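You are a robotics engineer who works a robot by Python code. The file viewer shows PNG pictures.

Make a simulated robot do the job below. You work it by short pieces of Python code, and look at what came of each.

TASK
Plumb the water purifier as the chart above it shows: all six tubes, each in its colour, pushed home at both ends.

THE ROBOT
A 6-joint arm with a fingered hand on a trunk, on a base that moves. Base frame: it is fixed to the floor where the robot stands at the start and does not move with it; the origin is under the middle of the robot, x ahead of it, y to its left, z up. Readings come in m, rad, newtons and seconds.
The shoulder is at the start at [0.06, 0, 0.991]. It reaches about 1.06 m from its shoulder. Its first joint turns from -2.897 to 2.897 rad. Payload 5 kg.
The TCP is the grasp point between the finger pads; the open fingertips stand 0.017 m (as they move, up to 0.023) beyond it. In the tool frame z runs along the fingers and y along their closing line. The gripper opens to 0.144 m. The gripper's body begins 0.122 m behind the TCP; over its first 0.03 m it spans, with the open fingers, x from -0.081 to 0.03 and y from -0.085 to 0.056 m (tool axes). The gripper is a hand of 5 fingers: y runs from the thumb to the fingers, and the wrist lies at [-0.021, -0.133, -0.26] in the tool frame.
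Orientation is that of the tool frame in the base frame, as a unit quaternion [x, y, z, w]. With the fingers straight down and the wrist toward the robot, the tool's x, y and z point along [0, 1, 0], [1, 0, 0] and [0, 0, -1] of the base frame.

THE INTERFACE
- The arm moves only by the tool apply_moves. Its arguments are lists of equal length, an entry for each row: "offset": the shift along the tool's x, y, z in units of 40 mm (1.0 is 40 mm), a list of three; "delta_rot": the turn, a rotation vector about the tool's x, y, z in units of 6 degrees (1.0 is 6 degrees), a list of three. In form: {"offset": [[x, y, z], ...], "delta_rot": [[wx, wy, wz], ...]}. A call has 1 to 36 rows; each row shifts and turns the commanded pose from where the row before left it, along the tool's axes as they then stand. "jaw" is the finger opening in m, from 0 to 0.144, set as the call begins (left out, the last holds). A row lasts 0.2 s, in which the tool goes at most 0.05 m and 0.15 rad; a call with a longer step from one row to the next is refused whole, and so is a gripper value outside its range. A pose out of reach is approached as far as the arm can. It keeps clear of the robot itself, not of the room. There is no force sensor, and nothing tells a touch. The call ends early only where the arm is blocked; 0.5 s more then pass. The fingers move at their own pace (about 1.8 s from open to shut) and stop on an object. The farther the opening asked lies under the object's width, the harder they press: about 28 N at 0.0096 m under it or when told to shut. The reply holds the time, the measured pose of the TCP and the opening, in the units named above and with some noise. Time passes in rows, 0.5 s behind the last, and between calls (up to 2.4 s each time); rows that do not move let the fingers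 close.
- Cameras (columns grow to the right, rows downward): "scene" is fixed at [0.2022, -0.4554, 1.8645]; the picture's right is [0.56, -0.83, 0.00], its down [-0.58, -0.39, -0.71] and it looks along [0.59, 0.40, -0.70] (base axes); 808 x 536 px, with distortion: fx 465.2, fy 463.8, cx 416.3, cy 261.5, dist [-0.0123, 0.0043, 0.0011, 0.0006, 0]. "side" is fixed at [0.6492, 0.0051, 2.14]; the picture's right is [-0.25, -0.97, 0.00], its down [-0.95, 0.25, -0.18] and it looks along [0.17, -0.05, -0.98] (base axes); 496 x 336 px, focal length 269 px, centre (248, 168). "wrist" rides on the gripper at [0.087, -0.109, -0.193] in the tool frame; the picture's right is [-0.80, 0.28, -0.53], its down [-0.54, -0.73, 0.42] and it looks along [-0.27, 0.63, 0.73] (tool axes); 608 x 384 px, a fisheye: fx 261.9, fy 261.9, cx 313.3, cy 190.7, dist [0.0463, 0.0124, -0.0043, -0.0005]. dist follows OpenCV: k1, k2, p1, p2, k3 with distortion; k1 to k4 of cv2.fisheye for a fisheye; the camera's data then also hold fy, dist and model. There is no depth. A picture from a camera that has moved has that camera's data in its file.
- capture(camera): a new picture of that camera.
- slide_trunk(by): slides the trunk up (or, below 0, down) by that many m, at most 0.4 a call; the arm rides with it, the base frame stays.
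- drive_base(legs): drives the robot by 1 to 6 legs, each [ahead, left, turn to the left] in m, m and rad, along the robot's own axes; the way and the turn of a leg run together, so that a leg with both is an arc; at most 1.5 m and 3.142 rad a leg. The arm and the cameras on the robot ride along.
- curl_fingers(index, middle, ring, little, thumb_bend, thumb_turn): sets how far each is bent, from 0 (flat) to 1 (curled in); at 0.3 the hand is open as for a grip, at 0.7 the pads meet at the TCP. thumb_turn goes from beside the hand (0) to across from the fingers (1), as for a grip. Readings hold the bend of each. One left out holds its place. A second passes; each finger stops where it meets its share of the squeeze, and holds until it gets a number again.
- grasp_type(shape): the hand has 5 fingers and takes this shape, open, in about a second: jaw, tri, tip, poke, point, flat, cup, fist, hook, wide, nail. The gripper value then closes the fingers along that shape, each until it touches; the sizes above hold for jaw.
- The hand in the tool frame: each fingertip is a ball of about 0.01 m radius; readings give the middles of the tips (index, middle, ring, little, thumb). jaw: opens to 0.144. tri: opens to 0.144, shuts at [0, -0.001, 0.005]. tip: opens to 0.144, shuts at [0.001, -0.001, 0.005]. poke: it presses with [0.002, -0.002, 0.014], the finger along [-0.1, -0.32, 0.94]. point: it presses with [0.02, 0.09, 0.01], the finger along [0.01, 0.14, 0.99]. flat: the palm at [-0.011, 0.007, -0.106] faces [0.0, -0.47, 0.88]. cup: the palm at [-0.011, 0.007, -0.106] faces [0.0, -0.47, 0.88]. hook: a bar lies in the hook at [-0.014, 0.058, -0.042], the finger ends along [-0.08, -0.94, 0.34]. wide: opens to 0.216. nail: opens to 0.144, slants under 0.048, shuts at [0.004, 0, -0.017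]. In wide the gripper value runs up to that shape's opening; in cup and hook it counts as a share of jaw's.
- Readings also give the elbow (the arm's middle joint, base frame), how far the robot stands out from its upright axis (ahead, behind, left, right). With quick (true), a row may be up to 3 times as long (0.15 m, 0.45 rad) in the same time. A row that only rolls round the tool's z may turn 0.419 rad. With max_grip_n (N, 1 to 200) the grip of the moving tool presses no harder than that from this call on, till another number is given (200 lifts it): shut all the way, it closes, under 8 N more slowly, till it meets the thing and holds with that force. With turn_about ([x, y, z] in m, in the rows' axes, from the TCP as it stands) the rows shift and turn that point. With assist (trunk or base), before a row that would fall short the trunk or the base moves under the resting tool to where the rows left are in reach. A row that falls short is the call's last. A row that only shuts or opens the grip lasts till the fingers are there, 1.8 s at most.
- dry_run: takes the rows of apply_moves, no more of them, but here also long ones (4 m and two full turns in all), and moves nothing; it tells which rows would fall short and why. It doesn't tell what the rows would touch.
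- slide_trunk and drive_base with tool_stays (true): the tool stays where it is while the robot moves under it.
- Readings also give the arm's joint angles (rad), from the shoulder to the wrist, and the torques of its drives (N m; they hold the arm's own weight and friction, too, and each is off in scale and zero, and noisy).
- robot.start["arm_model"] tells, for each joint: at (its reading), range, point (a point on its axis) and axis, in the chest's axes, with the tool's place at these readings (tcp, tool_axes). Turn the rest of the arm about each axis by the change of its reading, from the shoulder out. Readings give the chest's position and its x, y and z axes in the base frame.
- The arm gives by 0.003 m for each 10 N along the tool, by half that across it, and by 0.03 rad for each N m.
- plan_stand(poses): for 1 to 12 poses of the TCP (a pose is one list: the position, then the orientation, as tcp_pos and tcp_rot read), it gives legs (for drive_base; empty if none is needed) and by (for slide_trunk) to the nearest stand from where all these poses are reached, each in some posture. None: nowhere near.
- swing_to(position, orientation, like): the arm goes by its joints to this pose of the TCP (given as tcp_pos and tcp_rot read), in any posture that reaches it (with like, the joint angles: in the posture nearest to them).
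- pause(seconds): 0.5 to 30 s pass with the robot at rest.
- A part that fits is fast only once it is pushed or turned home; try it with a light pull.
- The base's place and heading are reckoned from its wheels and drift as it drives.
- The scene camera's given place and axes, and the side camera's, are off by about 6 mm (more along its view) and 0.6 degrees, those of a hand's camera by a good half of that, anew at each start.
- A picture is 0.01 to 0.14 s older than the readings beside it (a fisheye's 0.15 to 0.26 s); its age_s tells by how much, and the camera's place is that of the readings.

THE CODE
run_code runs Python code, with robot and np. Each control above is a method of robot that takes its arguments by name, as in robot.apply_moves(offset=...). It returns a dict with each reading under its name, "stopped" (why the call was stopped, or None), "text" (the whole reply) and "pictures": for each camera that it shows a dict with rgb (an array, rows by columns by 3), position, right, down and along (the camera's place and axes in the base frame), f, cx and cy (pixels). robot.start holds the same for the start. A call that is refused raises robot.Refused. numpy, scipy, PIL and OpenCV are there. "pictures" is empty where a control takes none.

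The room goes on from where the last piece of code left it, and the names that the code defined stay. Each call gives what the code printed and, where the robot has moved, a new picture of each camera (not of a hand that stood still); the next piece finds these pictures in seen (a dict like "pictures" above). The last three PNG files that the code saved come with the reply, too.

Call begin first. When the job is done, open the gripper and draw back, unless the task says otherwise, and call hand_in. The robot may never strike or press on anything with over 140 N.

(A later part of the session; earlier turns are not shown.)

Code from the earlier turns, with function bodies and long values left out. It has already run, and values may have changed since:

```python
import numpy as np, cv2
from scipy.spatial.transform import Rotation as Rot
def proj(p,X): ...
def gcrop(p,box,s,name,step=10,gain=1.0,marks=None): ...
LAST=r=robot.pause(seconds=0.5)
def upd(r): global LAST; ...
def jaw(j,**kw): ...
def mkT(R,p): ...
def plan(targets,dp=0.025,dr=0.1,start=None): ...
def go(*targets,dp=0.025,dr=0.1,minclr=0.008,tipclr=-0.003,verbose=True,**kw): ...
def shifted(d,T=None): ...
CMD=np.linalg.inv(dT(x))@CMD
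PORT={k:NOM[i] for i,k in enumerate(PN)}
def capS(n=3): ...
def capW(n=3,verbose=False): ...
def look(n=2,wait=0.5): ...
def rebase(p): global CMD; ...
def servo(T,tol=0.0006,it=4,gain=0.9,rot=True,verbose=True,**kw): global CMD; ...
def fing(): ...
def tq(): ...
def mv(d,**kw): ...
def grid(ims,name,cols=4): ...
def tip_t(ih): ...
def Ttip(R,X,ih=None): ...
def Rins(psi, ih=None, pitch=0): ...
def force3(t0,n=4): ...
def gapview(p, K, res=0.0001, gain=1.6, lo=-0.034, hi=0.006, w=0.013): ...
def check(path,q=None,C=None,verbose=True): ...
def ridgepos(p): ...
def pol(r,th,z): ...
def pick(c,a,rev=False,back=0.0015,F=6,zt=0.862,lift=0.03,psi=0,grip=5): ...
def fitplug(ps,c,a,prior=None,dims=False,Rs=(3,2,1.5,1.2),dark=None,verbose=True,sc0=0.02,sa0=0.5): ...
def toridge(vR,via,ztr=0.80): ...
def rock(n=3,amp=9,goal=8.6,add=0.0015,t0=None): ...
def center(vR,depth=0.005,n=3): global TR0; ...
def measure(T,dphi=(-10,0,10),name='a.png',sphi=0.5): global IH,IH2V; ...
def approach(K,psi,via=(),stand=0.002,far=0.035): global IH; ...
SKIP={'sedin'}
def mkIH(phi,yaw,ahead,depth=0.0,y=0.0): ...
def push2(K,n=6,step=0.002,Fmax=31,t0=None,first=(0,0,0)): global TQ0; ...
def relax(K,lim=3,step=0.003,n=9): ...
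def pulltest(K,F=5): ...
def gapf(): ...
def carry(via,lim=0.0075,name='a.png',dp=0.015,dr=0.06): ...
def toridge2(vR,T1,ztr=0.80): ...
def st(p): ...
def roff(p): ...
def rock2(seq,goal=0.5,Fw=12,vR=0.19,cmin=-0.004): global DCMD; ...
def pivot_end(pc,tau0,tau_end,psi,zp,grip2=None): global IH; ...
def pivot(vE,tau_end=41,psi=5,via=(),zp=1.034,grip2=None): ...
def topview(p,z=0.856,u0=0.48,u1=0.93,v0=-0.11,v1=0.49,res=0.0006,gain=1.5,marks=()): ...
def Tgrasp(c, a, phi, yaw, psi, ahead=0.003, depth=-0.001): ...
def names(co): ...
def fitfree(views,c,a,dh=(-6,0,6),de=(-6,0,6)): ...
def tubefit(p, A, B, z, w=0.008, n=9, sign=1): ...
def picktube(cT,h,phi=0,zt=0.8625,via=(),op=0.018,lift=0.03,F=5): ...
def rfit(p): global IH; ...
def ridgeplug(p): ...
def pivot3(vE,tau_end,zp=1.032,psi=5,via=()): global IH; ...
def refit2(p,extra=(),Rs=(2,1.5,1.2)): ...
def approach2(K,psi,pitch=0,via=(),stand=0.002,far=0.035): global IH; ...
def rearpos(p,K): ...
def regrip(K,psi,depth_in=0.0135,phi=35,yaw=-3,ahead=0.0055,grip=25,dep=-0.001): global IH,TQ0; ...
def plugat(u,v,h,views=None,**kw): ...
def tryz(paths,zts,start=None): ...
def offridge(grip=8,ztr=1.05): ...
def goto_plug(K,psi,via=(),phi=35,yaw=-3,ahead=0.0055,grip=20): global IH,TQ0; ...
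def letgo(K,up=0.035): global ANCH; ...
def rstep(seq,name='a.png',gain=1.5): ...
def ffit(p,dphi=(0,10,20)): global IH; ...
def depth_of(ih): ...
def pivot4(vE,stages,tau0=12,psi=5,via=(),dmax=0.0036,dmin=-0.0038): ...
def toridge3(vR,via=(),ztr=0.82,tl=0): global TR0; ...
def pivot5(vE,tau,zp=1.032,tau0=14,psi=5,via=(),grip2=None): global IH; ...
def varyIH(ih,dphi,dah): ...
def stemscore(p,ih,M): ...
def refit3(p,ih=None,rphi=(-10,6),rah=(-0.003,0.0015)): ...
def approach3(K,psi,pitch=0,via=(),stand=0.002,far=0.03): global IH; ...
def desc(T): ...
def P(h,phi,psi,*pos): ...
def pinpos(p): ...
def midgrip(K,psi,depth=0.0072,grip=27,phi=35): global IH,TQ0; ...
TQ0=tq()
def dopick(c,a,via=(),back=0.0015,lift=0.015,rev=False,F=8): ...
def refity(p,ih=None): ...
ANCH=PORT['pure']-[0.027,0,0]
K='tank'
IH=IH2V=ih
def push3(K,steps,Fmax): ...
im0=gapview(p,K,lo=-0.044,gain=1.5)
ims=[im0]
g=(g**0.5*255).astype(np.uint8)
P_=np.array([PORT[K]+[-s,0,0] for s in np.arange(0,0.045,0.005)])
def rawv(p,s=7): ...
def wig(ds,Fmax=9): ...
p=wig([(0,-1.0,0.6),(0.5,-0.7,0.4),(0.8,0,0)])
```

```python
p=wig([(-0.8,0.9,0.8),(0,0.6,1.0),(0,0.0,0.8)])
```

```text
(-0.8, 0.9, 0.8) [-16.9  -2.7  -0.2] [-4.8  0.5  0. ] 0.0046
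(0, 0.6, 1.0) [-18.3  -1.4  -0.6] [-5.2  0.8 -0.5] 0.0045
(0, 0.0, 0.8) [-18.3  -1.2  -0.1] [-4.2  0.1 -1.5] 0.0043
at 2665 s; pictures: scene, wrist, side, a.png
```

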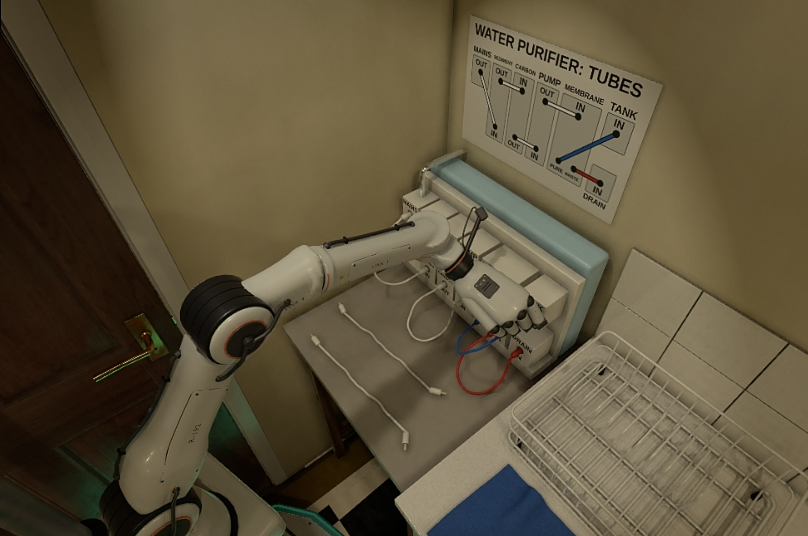

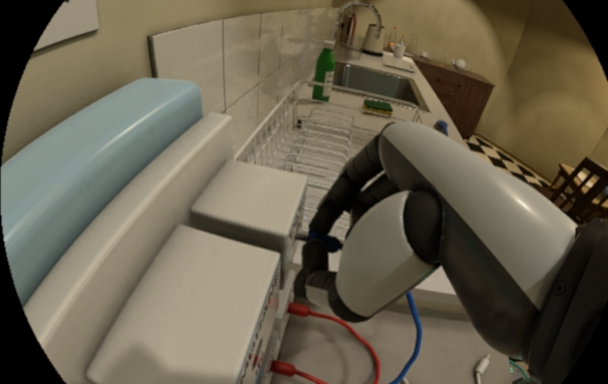

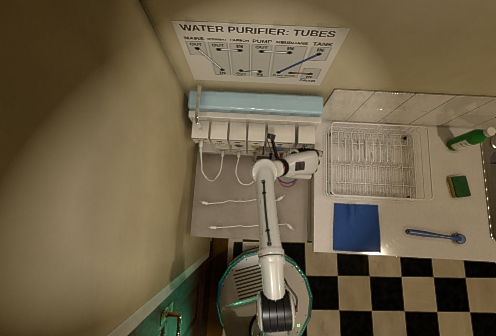

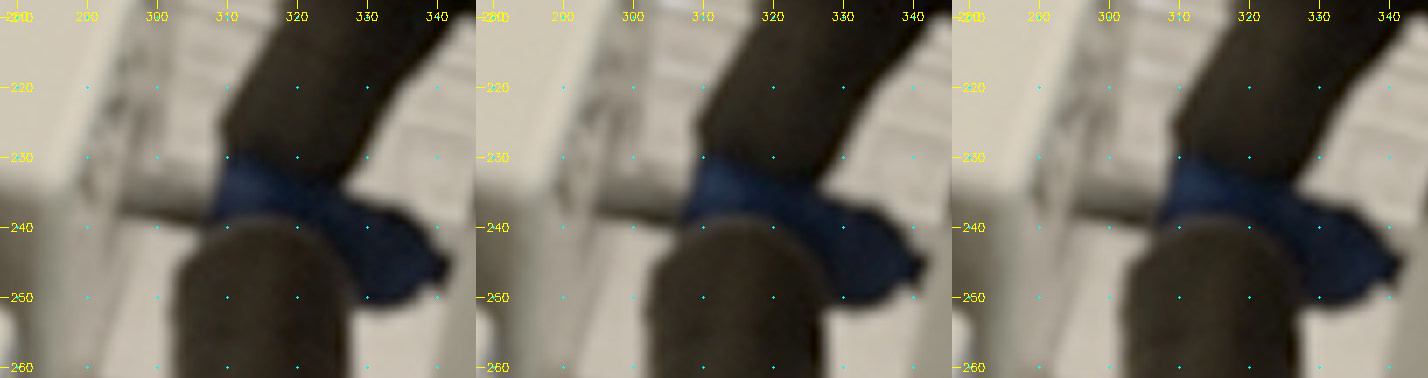

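```python
tipc=(CMD@np.r_[tip_t(IH),1])[:3]
Rw=Rot.from_rotvec([0,np.radians(3),0]).as_matrix();T=mkT(Rw,tipc-Rw@tipc)@CMD;T=shifted([0,0,-0.0012],T)
go(T,dp=0.001,dr=0.015,minclr=-0.004,tipclr=-0.004,verbose=False);p=look(3);print(pinpos(p),force3(TQ0,1)[0],LAST['opening']);grid([rawv(p)],'b.png')
p=wig([(1.0,0,0),(1.0,0,0),(1.0,0,0)],Fmax=8)
```

```text
[-17.5  -2.    1.5] [-4.7  0.7 -1.1] 0.0042
(1.0, 0, 0) [-17.5  -2.    1.6] [-5.2  0.7 -1.1] 0.0042
(1.0, 0, 0) [-15.9  -2.2   0.4] [-3.  -0.3 -1.6] 0.0042
(1.0, 0, 0) [-14.7  -0.7   1.8] [-5.5 -1.1 -1. ] 0.0044
at 2671 s; pictures: scene, wrist, side, b.png, a.png
```

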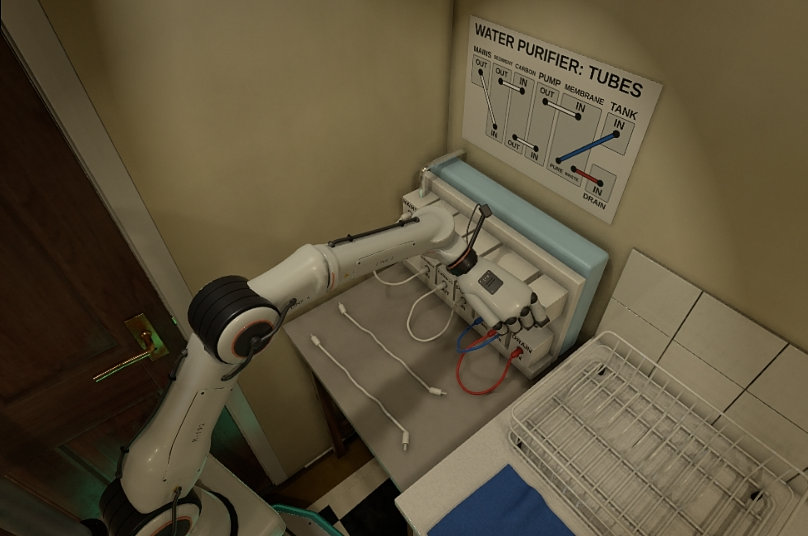

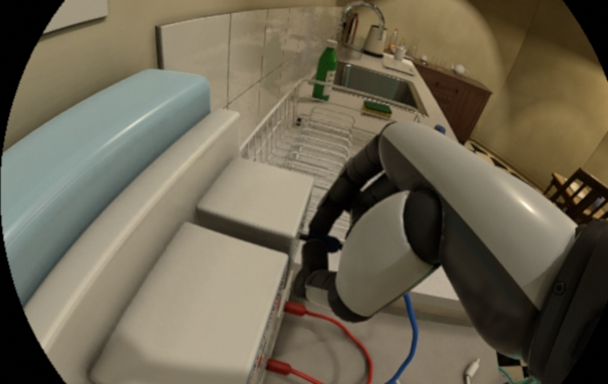

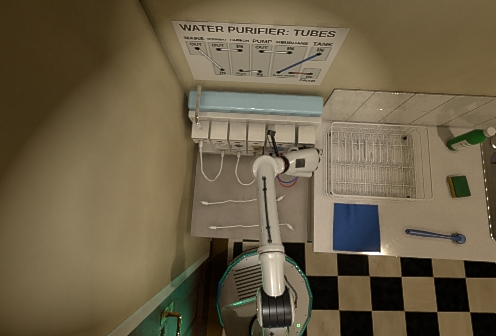

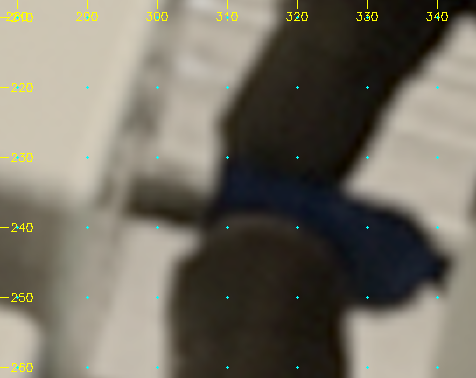

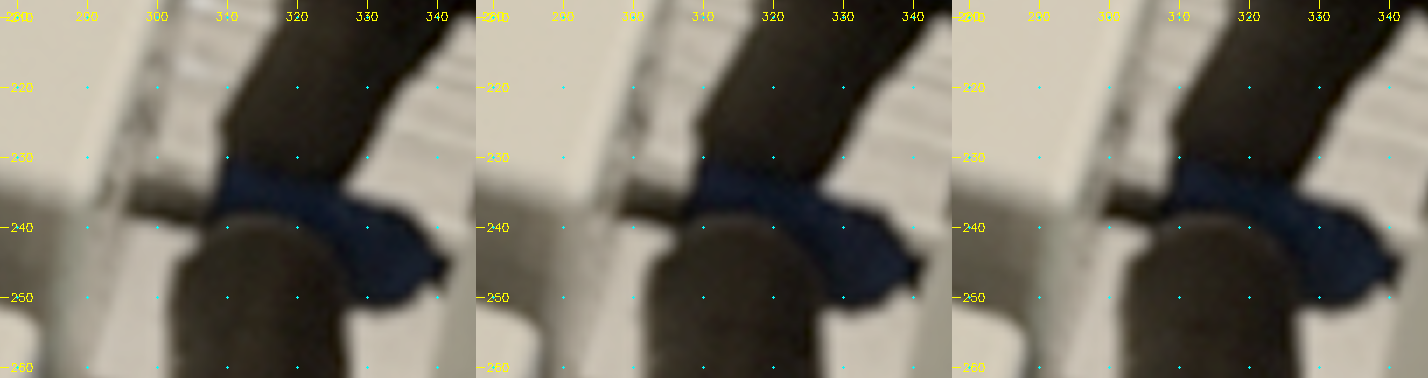

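```python
p=wig([(1.0,0,0),(1.0,0,0),(1.0,0,0)],Fmax=7.5)
```

```text
(1.0, 0, 0) [-13.6  -1.4   1.8] [-6.8 -0.9 -1.4] 0.0044
(1.0, 0, 0) [-12.5  -2.2   2.1] [-9.5  0.2 -1.7] 0.0045
at 2674 s; pictures: scene, wrist, side, a.png
```

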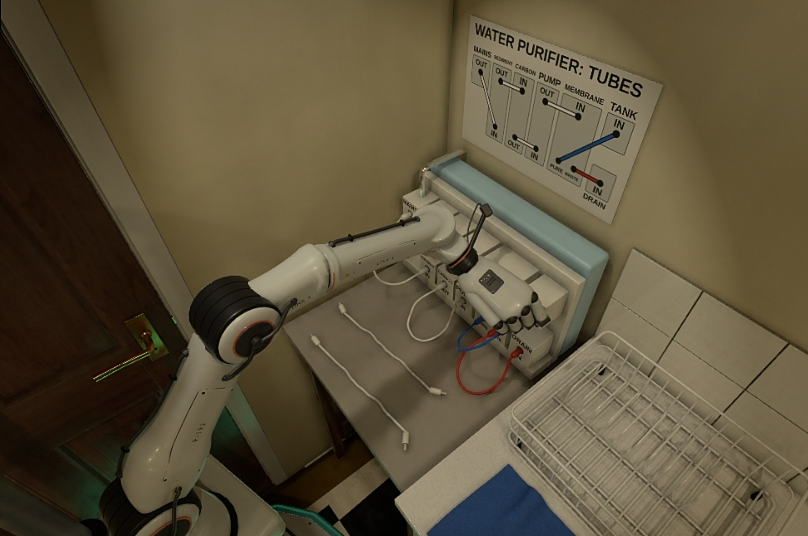

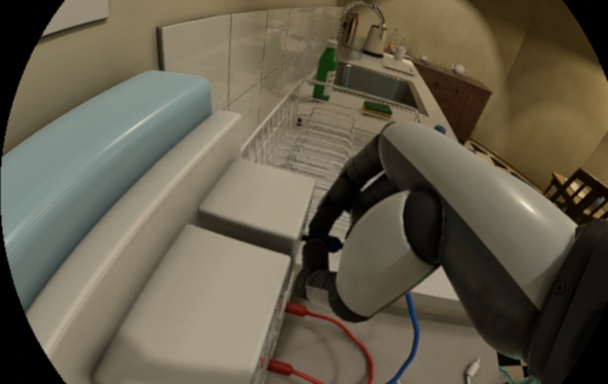

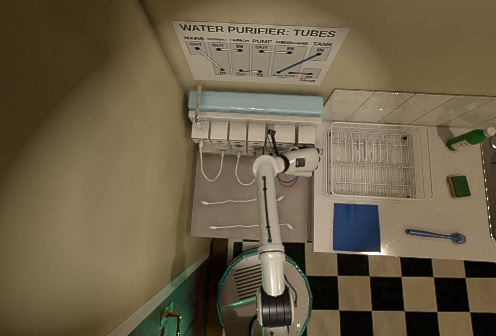

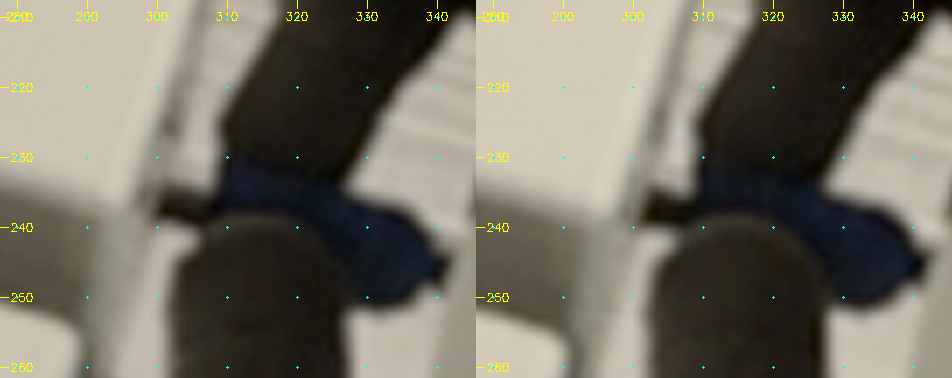

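```python
p=relax(K,lim=1,step=0.002);print(force3(TQ0,1)[0],pinpos(p));SKIP.discard('memin')
def midgrip(K,psi,depth=0.0072,phi=35):
    global IH,TQ0
    jaw(0.016,max_grip_n=10);p=look(2,1.0);im0=gapview(p,K,lo=-0.042)
    jaw(0.022,max_grip_n=10);p=look(2,0.5);rebase(p)
    IH=mkIH(phi,-3,0.0055,-0.001,0.0004);T=Ttip(Rins(psi),PORT[K]+[depth,0,0])
    go(T,dp=0.003,dr=0.03,minclr=-0.004,tipclr=-0.006,verbose=False);p=servo(T,it=3,minclr=-0.004,tipclr=-0.006);p=capW(3);im1=gapview(p,K,lo=-0.042)
    grid([im0,im1],'b.png');return p
p=midgrip(K,8,depth=0.008);print(pinpos(p))
```

```text
4.1 -2.0 
[ 2.3  2.5 -1.6] [-13.7  -2.4   1.5]
servo 1 left mm [0.7 0.1 0.6] deg [0.16 0.21 0.22] ports 1
[-25.1   0.5  -1.6]
at 2685 s; pictures: scene, wrist, side, b.png
```

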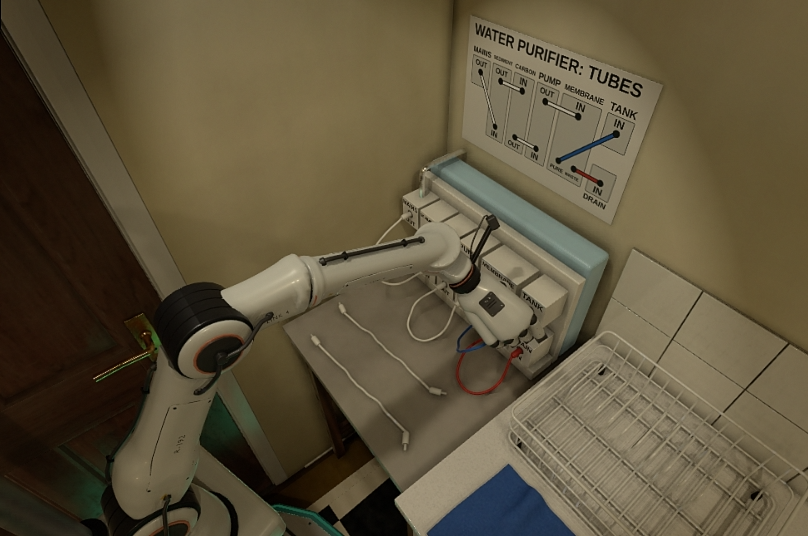

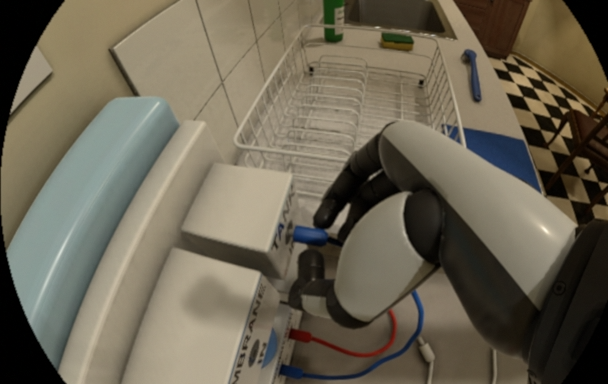

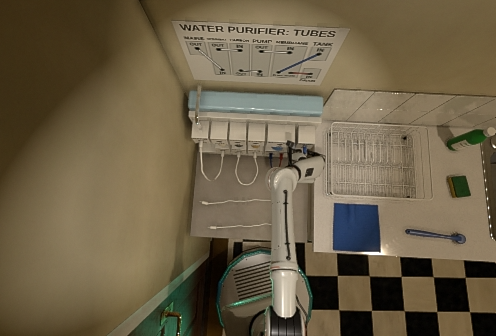

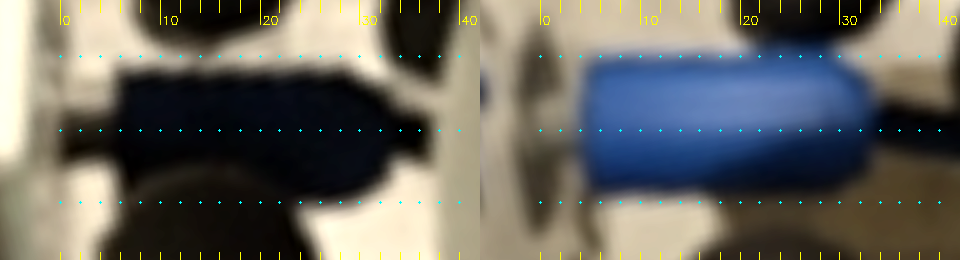

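```python
mv([0.0015,-0.0003,0.0004],dp=0.002);p=look(1)
TQ0=tq();jaw(0.0,max_grip_n=27);p=look(2,1.2);print(fing(),force3(TQ0,2),pinpos(p));grid([gapview(p,K,lo=-0.042)],'b.png')
p=push2(K,n=10,step=0.0018,Fmax=17.5,t0=1);print(force3(TQ0,2),pinpos(p))
```

```text
open 0.0094 idx [0.0111, 0.0128, -0.0157] th [0.0036, -0.0164, -0.0198] tq [-2.27, -31.04, -1.08, -18.25, -2.18, -2.43, -0.13] (array([-3.8, -2.3, -2.9]), array([0.5, 0.4, 0.5])) [-25.2  -1.9  -3.5]
0 [ 7.8 -2.7 -2.5] F 11.2 open 0.0093 x 0.0111 0.0036
1 [ 8.1 -2.9 -1.2] F 12.3 open 0.0093 x 0.0111 0.0034
2 [ 9.4 -2.8 -1.6] F 14.8 open 0.0091 x 0.0119 0.0023
3 [10.  -2.9 -1.9] F 17.8 open 0.0099 x 0.0119 0.0025
(array([-15.5,  -0.4,  -2.7]), array([0.5, 0.4, 0.5])) [-22.4  -2.1  -2.9]
at 2695 s; pictures: scene, wrist, side, b.png, a.png
```

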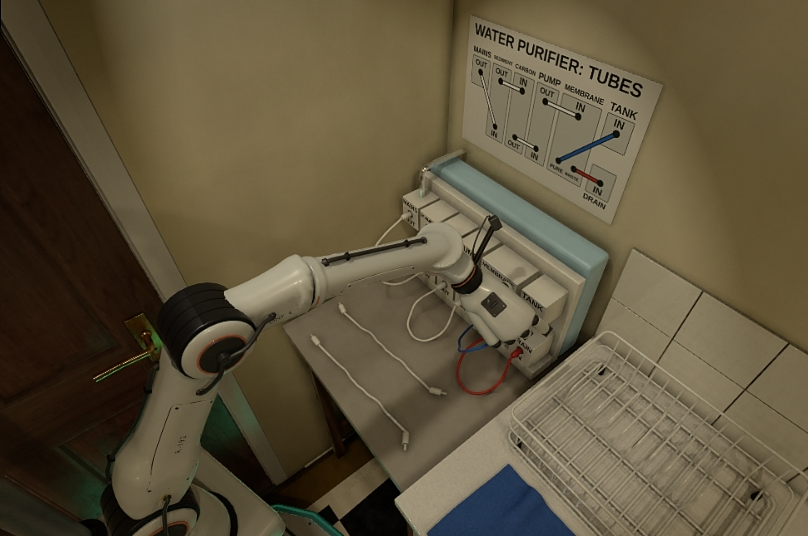

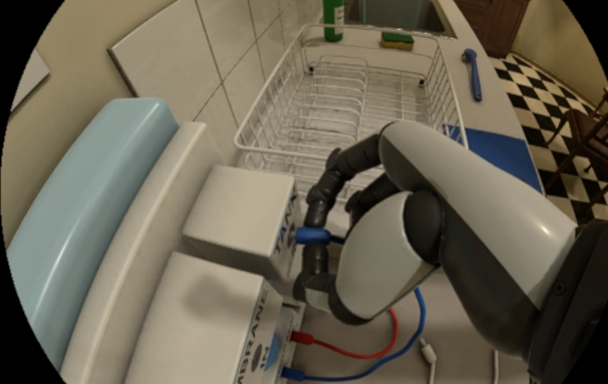

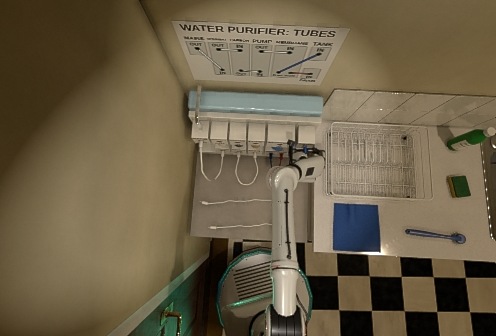

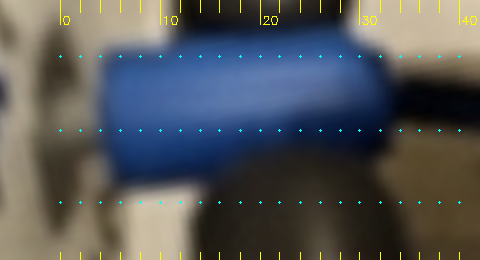

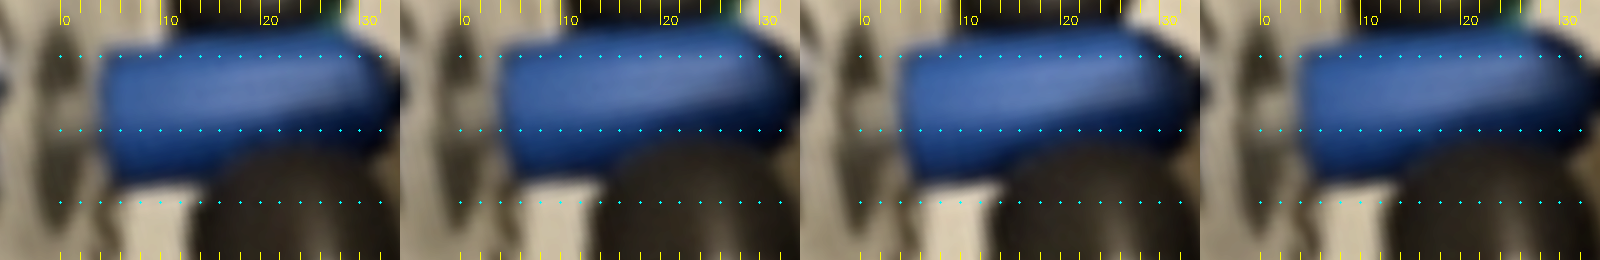

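```python
p=relax(K,lim=2,step=0.0025);jaw(0.021,max_grip_n=10);p=look(2,1.0);rebase(p);im0=gapview(p,K,lo=-0.042);print(fing(),pinpos(p))
IH=mkIH(35,-3,0.004,-0.0002,0.0004);T=Ttip(Rins(8),PORT[K]+[0.009,0,0])
go(T,dp=0.003,dr=0.03,minclr=-0.004,tipclr=-0.006,verbose=False);p=servo(T,it=3,tol=0.0004,minclr=-0.004,tipclr=-0.006);p=capW(3);im1=gapview(p,K,lo=-0.042);print(pinpos(p))
TQ0=tq();jaw(0.0,max_grip_n=12);p=look(2,1.2);print(fing(),force3(TQ0,2),pinpos(p));grid([im0,im1,gapview(p,K,lo=-0.042)],'b.png')
```

```text
15.7 9.9 -2.7 
open 0.0212 idx [0.0037, 0.0211, -0.0159] th [0.0026, -0.0221, -0.0175] tq [-0.23, -29.36, -1.13, -16.0, -2.12, -1.17, -0.02] [-24.3  -1.1  -0.9]
servo 3 left mm [-1.  -0.2  0.4] deg [ 0.1   0.   -0.19] ports 1
[-20.9   0.6  -0.6]
open 0.0095 idx [0.0053, 0.0143, -0.0163] th [0.0039, -0.0159, -0.0188] tq [-1.57, -30.66, -0.84, -16.83, -2.1, -1.67, -0.02] (array([-1.1, -1.4, -1.7]), array([0.5, 0.4, 0.5])) [-21.2   0.   -0.5]
at 2707 s; pictures: scene, wrist, side, b.png
```

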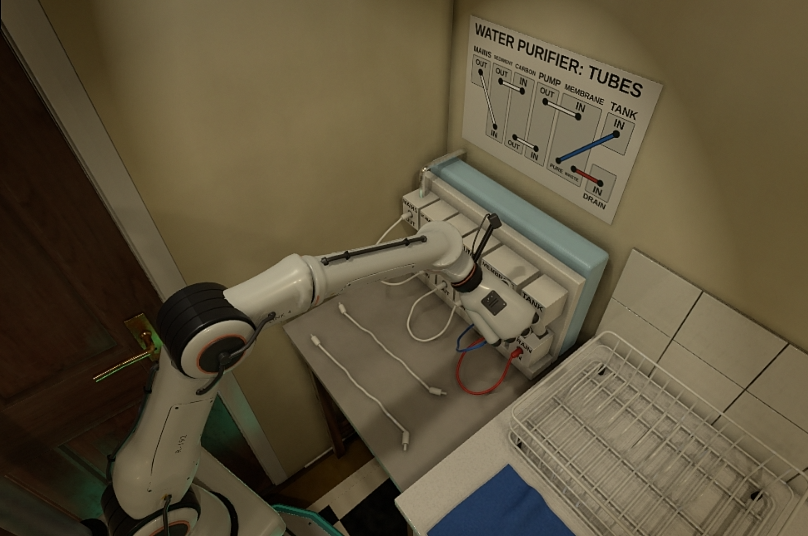

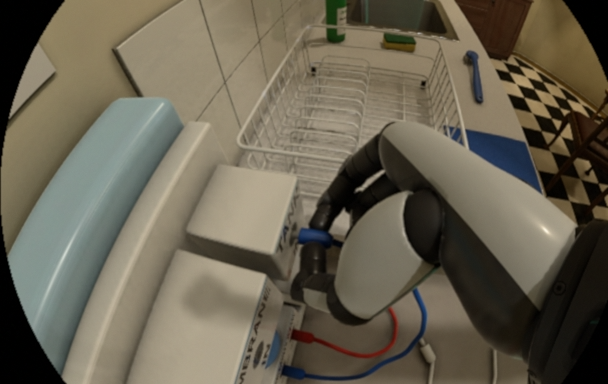

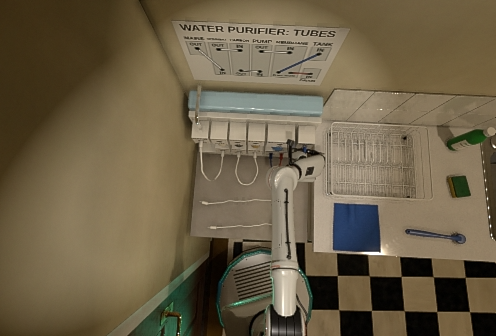

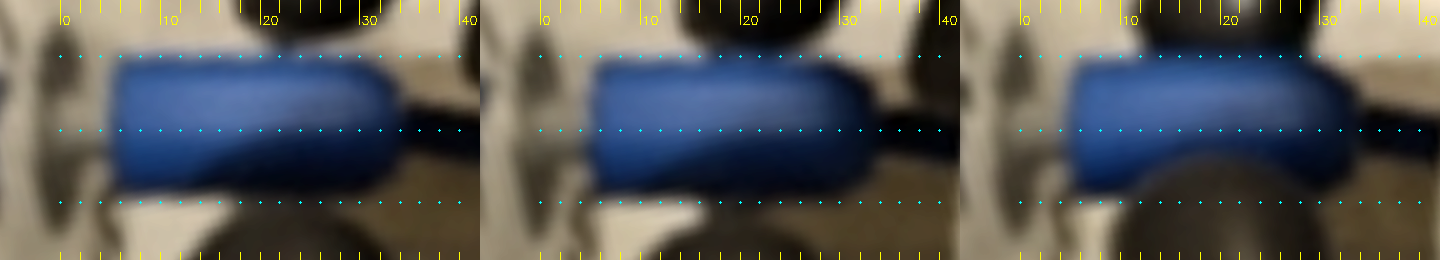

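```python
jaw(0.0,max_grip_n=18);upd(robot.pause(seconds=0.7));jaw(0.0,max_grip_n=24);p=look(2,0.8);print(fing(),force3(TQ0,2),pinpos(p));grid([gapview(p,K,lo=-0.042)],'b.png')
if LAST['fingertips'][0][0]<0.008:
    p=push2(K,n=10,step=0.0018,Fmax=17.5,t0=1);print(force3(TQ0,2),pinpos(p))
```

```text
open 0.0077 idx [0.0054, 0.0133, -0.0152] th [0.0036, -0.0144, -0.0193] tq [0.33, -29.96, -0.91, -16.06, -2.2, -1.34, -0.06] (array([-1.6,  2.4, -2.1]), array([0.5, 0.4, 0.5])) [-21.1   1.7   0.4]
0 [10.7  0.4 -1.3] F 6.5 open 0.0052 x 0.0079 0.0048
1 [12.9  1.2 -0.1] F 4.4 open 0.0064 x 0.0041 0.0058
2 [13.3  1.2 -0.1] F 8.0 open 0.0064 x 0.0041 0.0058
3 [14.   0.8  1.2] F 8.4 open 0.007 x 0.0041 0.0034
4 [15.   0.6  0.7] F 10.9 open 0.0071 x 0.0051 0.0034
5 [15.9  0.7  0.2] F 13.2 open 0.007 x 0.0051 0.0034
6 [18.   0.7 -0.3] F 11.5 open 0.0071 x 0.0051 0.0034
7 [20.3 -0.8  0.5] F 12.8 open 0.0064 x 0.0048 0.0011
8 [20.  -0.9  0.4] F 18.7 open 0.0064 x 0.0048 0.0011
(array([-17.5,   2.7,  -3.8]), array([0.5, 0.4, 0.5])) [-10.9  -0.3   0.2]
at 2722 s; pictures: scene, wrist, side, b.png, a.png
```

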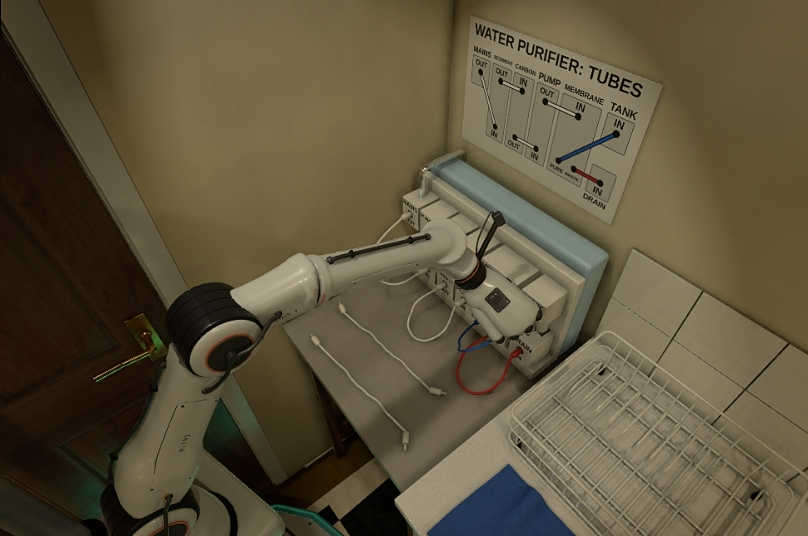

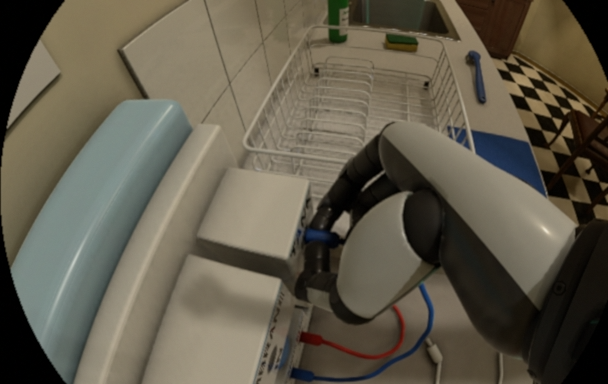

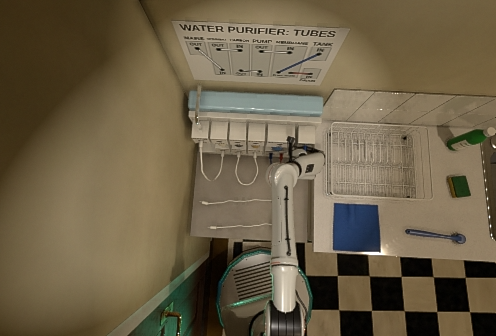

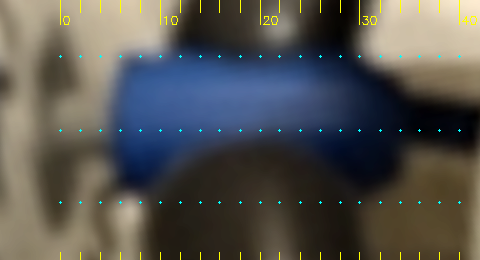

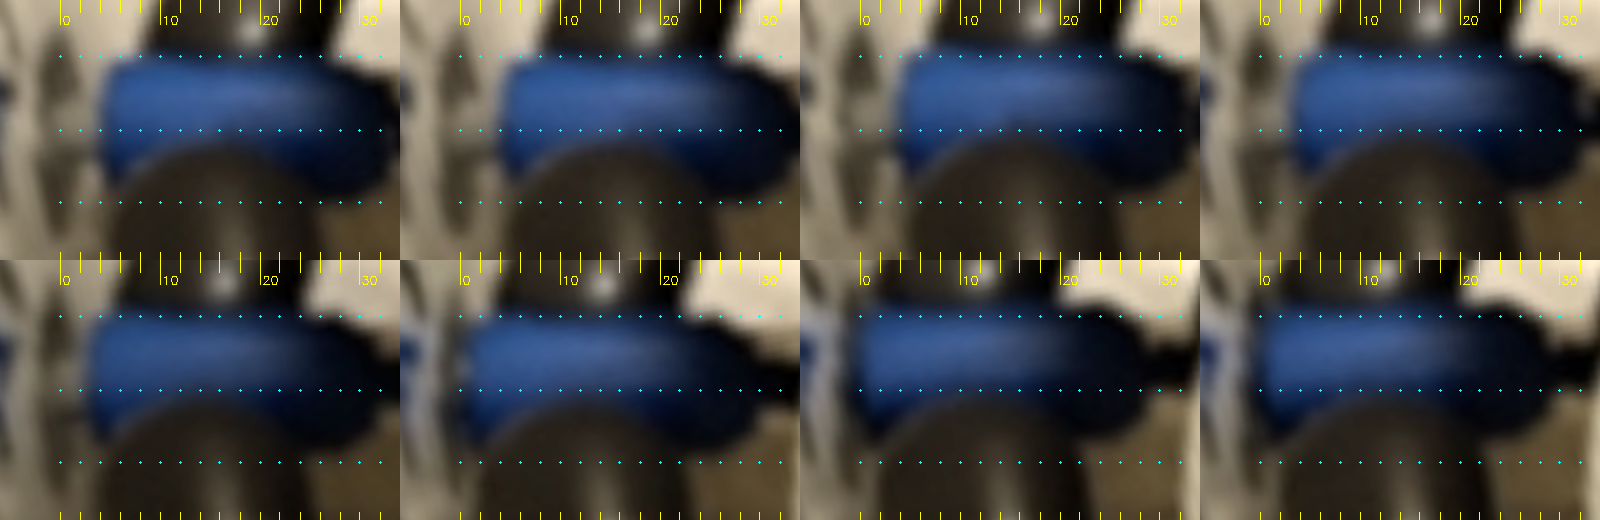

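```python
def regrip2(K,psi,depth=0.013,ahead=0.005,dep=-0.0006,grip=22,phi=35,y=0.0004,rel=True):
    global IH,TQ0
    if rel: p=relax(K,lim=2,step=0.0025)
    jaw(0.021,max_grip_n=10);p=look(2,1.0);rebase(p);im0=gapview(p,K,lo=-0.040)
    IH=mkIH(phi,-3,ahead,dep,y);T=Ttip(Rins(psi),PORT[K]+[depth,0,0])
    go(T,dp=0.003,dr=0.03,minclr=-0.004,tipclr=-0.006,verbose=False);p=servo(T,it=3,tol=0.0004,minclr=-0.004,tipclr=-0.006);p=capW(3);im1=gapview(p,K,lo=-0.040);print(pinpos(p))
    TQ0=tq();jaw(0.0,max_grip_n=12);upd(robot.pause(seconds=0.7));jaw(0.0,max_grip_n=grip);p=look(2,0.8);print(fing(),force3(TQ0,2)[0],pinpos(p));grid([im0,im1,gapview(p,K,lo=-0.040)],'b.png');return p
p=regrip2(K,8)
if LAST['fingertips'][0][0]<0.008:
    p=push2(K,n=8,step=0.0018,Fmax=17.5,t0=1);print(force3(TQ0,2),pinpos(p))
```

```text
16.0 6.1 -0.4 
servo 3 left mm [-0.4 -0.1 -0.2] deg [ 0.09  0.03 -0.16] ports 1
[-18.5   0.6  -0.4]
open 0.0085 idx [0.0045, 0.0124, -0.0163] th [0.004, -0.0151, -0.0192] tq [-0.74, -30.57, -0.7, -17.41, -2.2, -1.66, 0.09] [-0.4 -0.5 -2.3] [-18.8   0.3  -0.8]
0 [13.4 -0.3 -0.2] F 5.3 open 0.0085 x 0.0052 0.0032
1 [13.7 -0.9  1.8] F 10.4 open 0.0086 x 0.0052 0.0032
2 [15.3 -0.8 -0.4] F 12.4 open 0.0087 x 0.0052 0.0025
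3 [16.2 -0.4 -0.9] F 15.1 open 0.0087 x 0.0052 0.0025
4 [16.6 -0.4 -0.8] F 17.1 open 0.0088 x 0.0052 0.0025
5 [18.  -0.5  1.5] F 18.3 open 0.0088 x 0.0039 0.0006
(array([-16.2,  -0.7,  -2.3]), array([0.5, 0.4, 0.5])) [-13.8   0.1   0.8]
at 2744 s; pictures: scene, wrist, side, b.png, a.png
```

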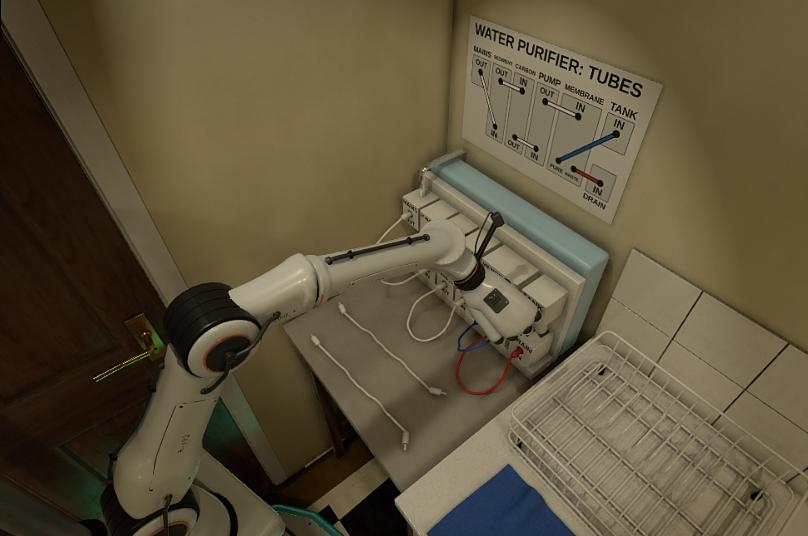

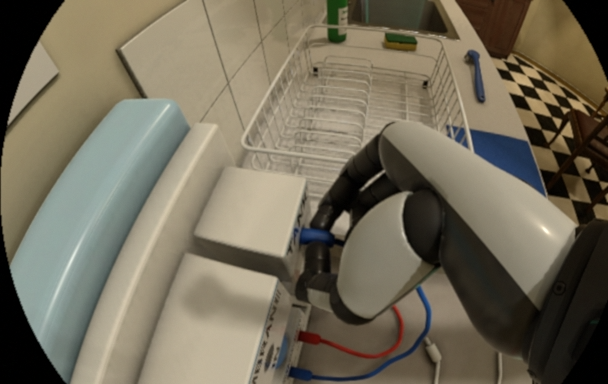

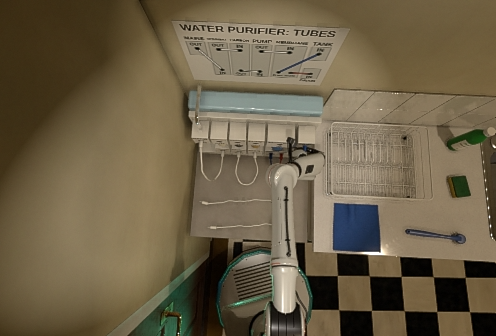

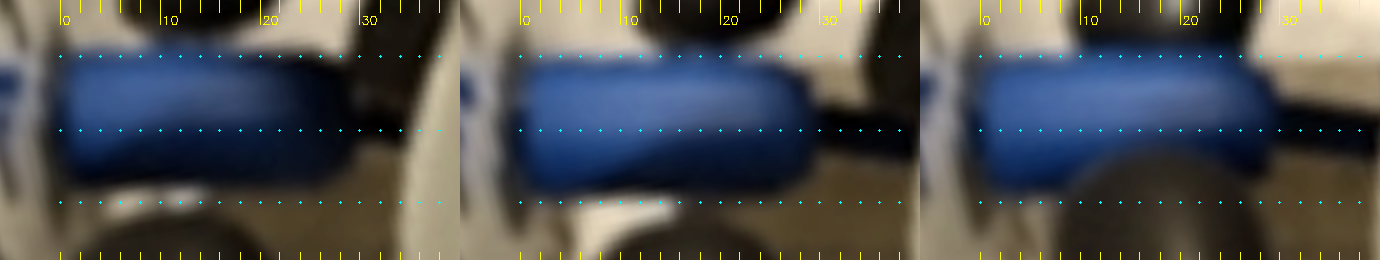

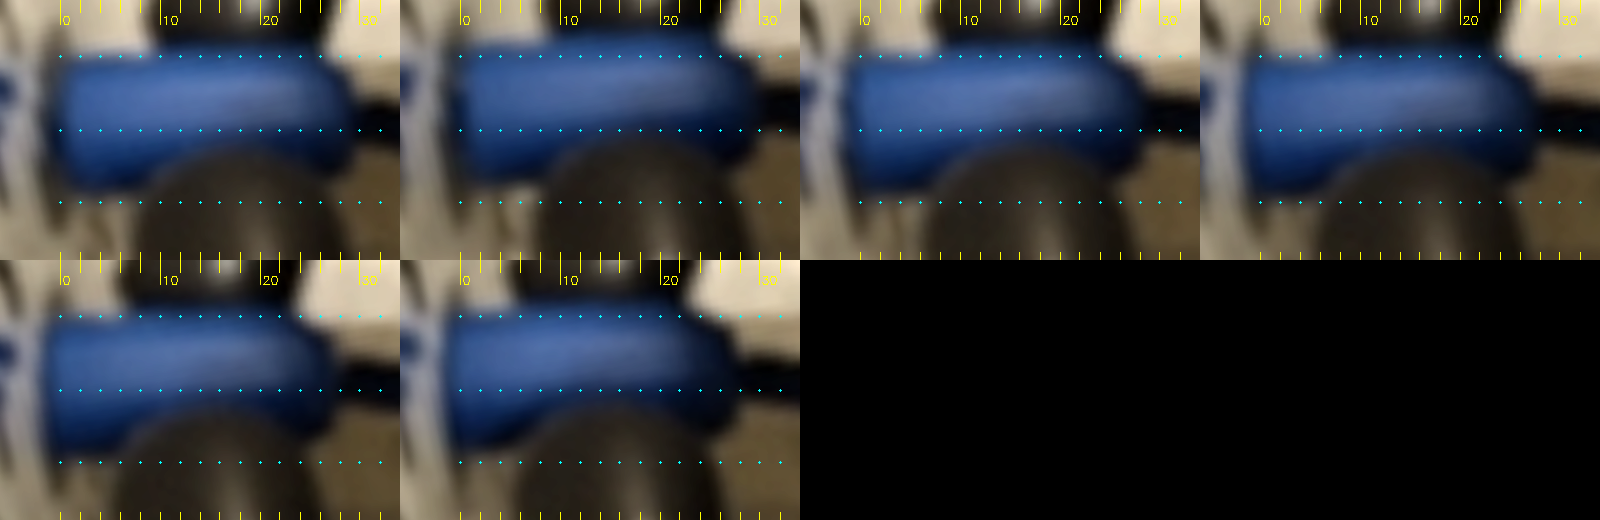

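```python
p,ims=letgo(K);grid(ims,'b.png')
T1=shifted([-0.03,0.02,0.05]);T2=P(15,20,5,0.77,0.24,1.19)
go(T1,T2,dp=0.02,dr=0.08,verbose=False);p=look(2);rebase(p);ps=capS(6)
grid([topview(ps)],'a.png');print(SKIP,ANCH)
```

```text
13.1 4.3 
{'carbout', 'waste', 'pumpin', 'tank', 'drain', 'sedin', 'pure', 'mains'} None
at 2755 s; pictures: scene, wrist, side, b.png, a.png
```

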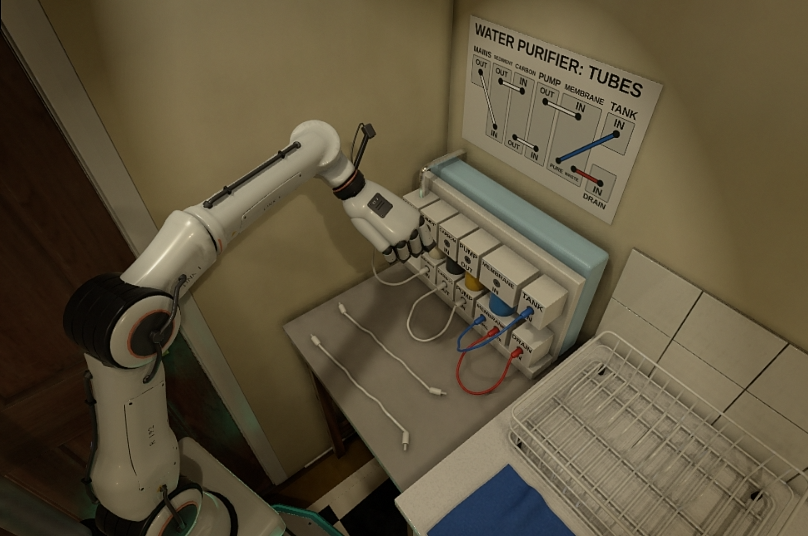

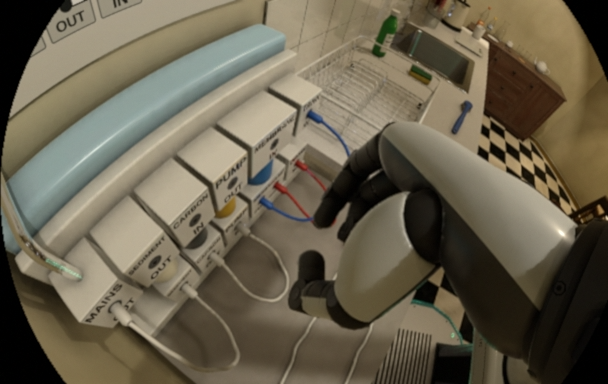

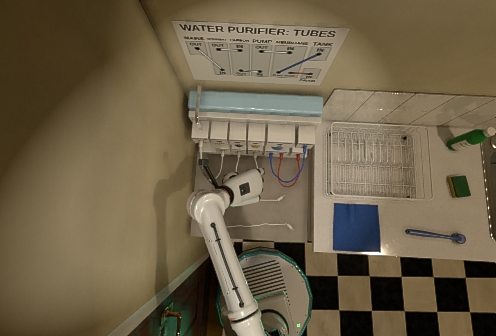

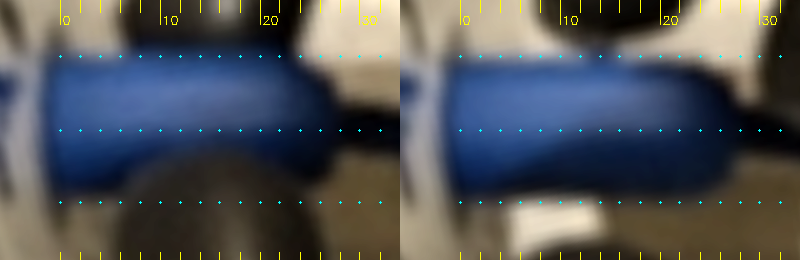

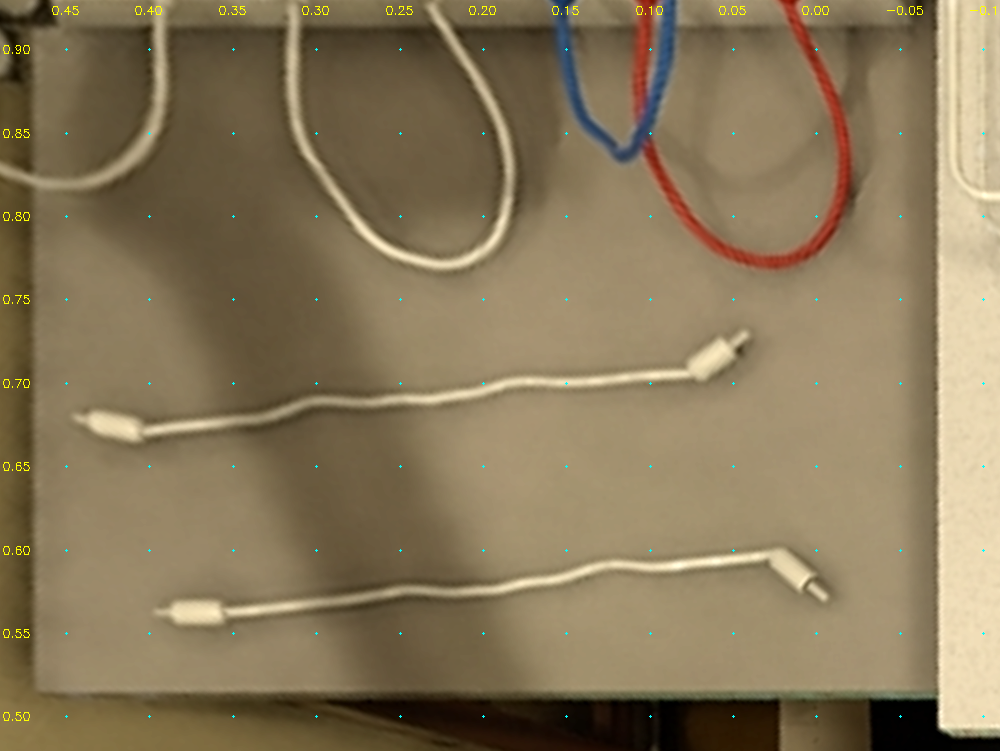

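```python
T=P(0,30,10,0.872,0.235,1.0)
check(plan([P(0,28,10,0.82,0.235,1.08),T]));go(P(0,28,10,0.82,0.235,1.08),T,dp=0.015,verbose=False);p=look(8,1.0);print(p['position'],p['nports'])
grid([gapview(p,k,lo=-0.04,gain=1.4) for k in ('sedin','carbout','pumpin','pure')],'a.png',2)
```

```text
{'err': np.float64(0.0), 'margin': np.float64(0.84), 'maxdq': np.float64(0.11), 'minq6': np.float64(1.26), 'q': array([-0.08,  0.6 ,  1.36, -1.09,  1.26,  2.16]), 'tips': (0.0338, 'itip', 'pur', 8), 'body': (0.0353, 'iDIP', 'pur', 8)}
[0.85625392 0.30608112 1.21041323] 4
at 2760 s; pictures: scene, wrist, side, a.png
```

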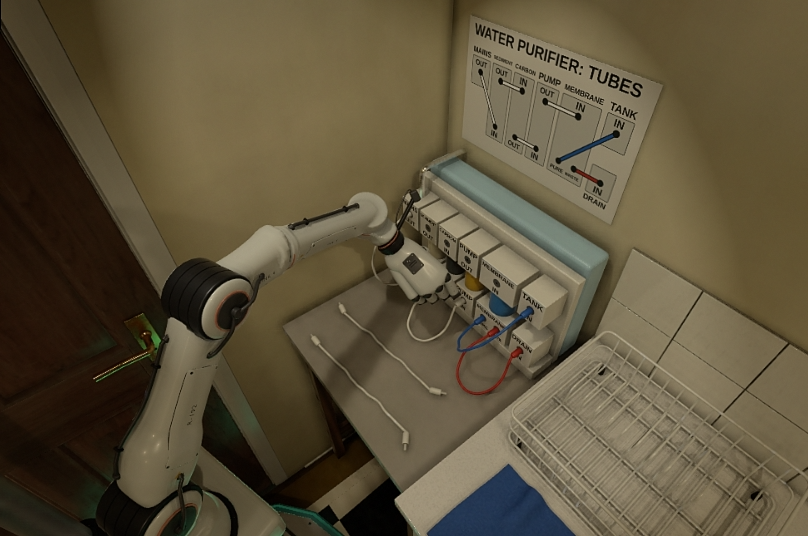

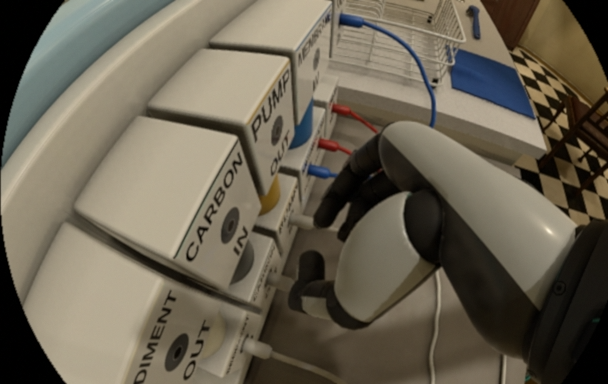

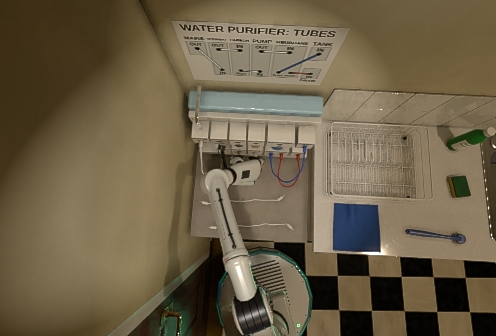

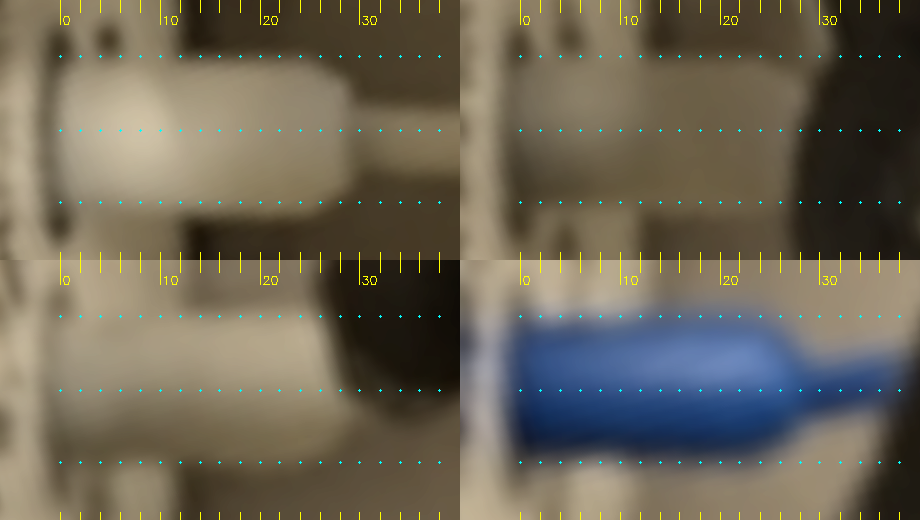

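```python
pS=p;mv([0,-0.072,0.008],dp=0.012,minclr=0.005);pC=look(8,1.0);print(pC['position'],pC['nports'])
def prof(p,k,lo=-0.04,hi=0.008,res=0.0001):
    d=PORT[k]-p['position'];n=np.cross([1,0,0],d);n/=np.linalg.norm(n);us=np.arange(hi,lo,-res);out=[]
    for ws in (np.arange(-0.002,0.0021,0.0005),np.r_[np.arange(-0.0058,-0.0041,0.0004),np.arange(0.0042,0.0059,0.0004)]):
        A,B=np.meshgrid(us,ws);P_=PORT[k]+A[...,None]*np.array([1.,0,0])+B[...,None]*n;uv=proj(p,P_.reshape(-1,3)).reshape(*A.shape,2).astype(np.float32)
        f=(p['rgbf'] if 'rgbf' in p else p['rgb']).astype(np.float32).mean(2);out.append(cv2.remap(f,uv[...,0],uv[...,1],cv2.INTER_CUBIC).mean(0))
    g=np.gradient(out[1]);m=(us<-0.022)&(us>-0.034);i=np.argmax(np.abs(g)*m);return -us[i]*1000
print(prof(pS,'sedin'),prof(pC,'carbout'),prof(pC,'sedin'))
grid([gapview(pS,'sedin',lo=-0.04,gain=1.4),gapview(pC,'carbout',lo=-0.04,gain=1.4),gapview(pC,'sedin',lo=-0.04,gain=1.4),gapview(pC,'pumpin',lo=-0.04,gain=1.4)],'a.png',2)
```

```text
[0.8577126  0.23451314 1.21660179] 3
28.89999999999978 28.099999999999785 -8.0
at 2763 s; pictures: scene, wrist, side, a.png
```

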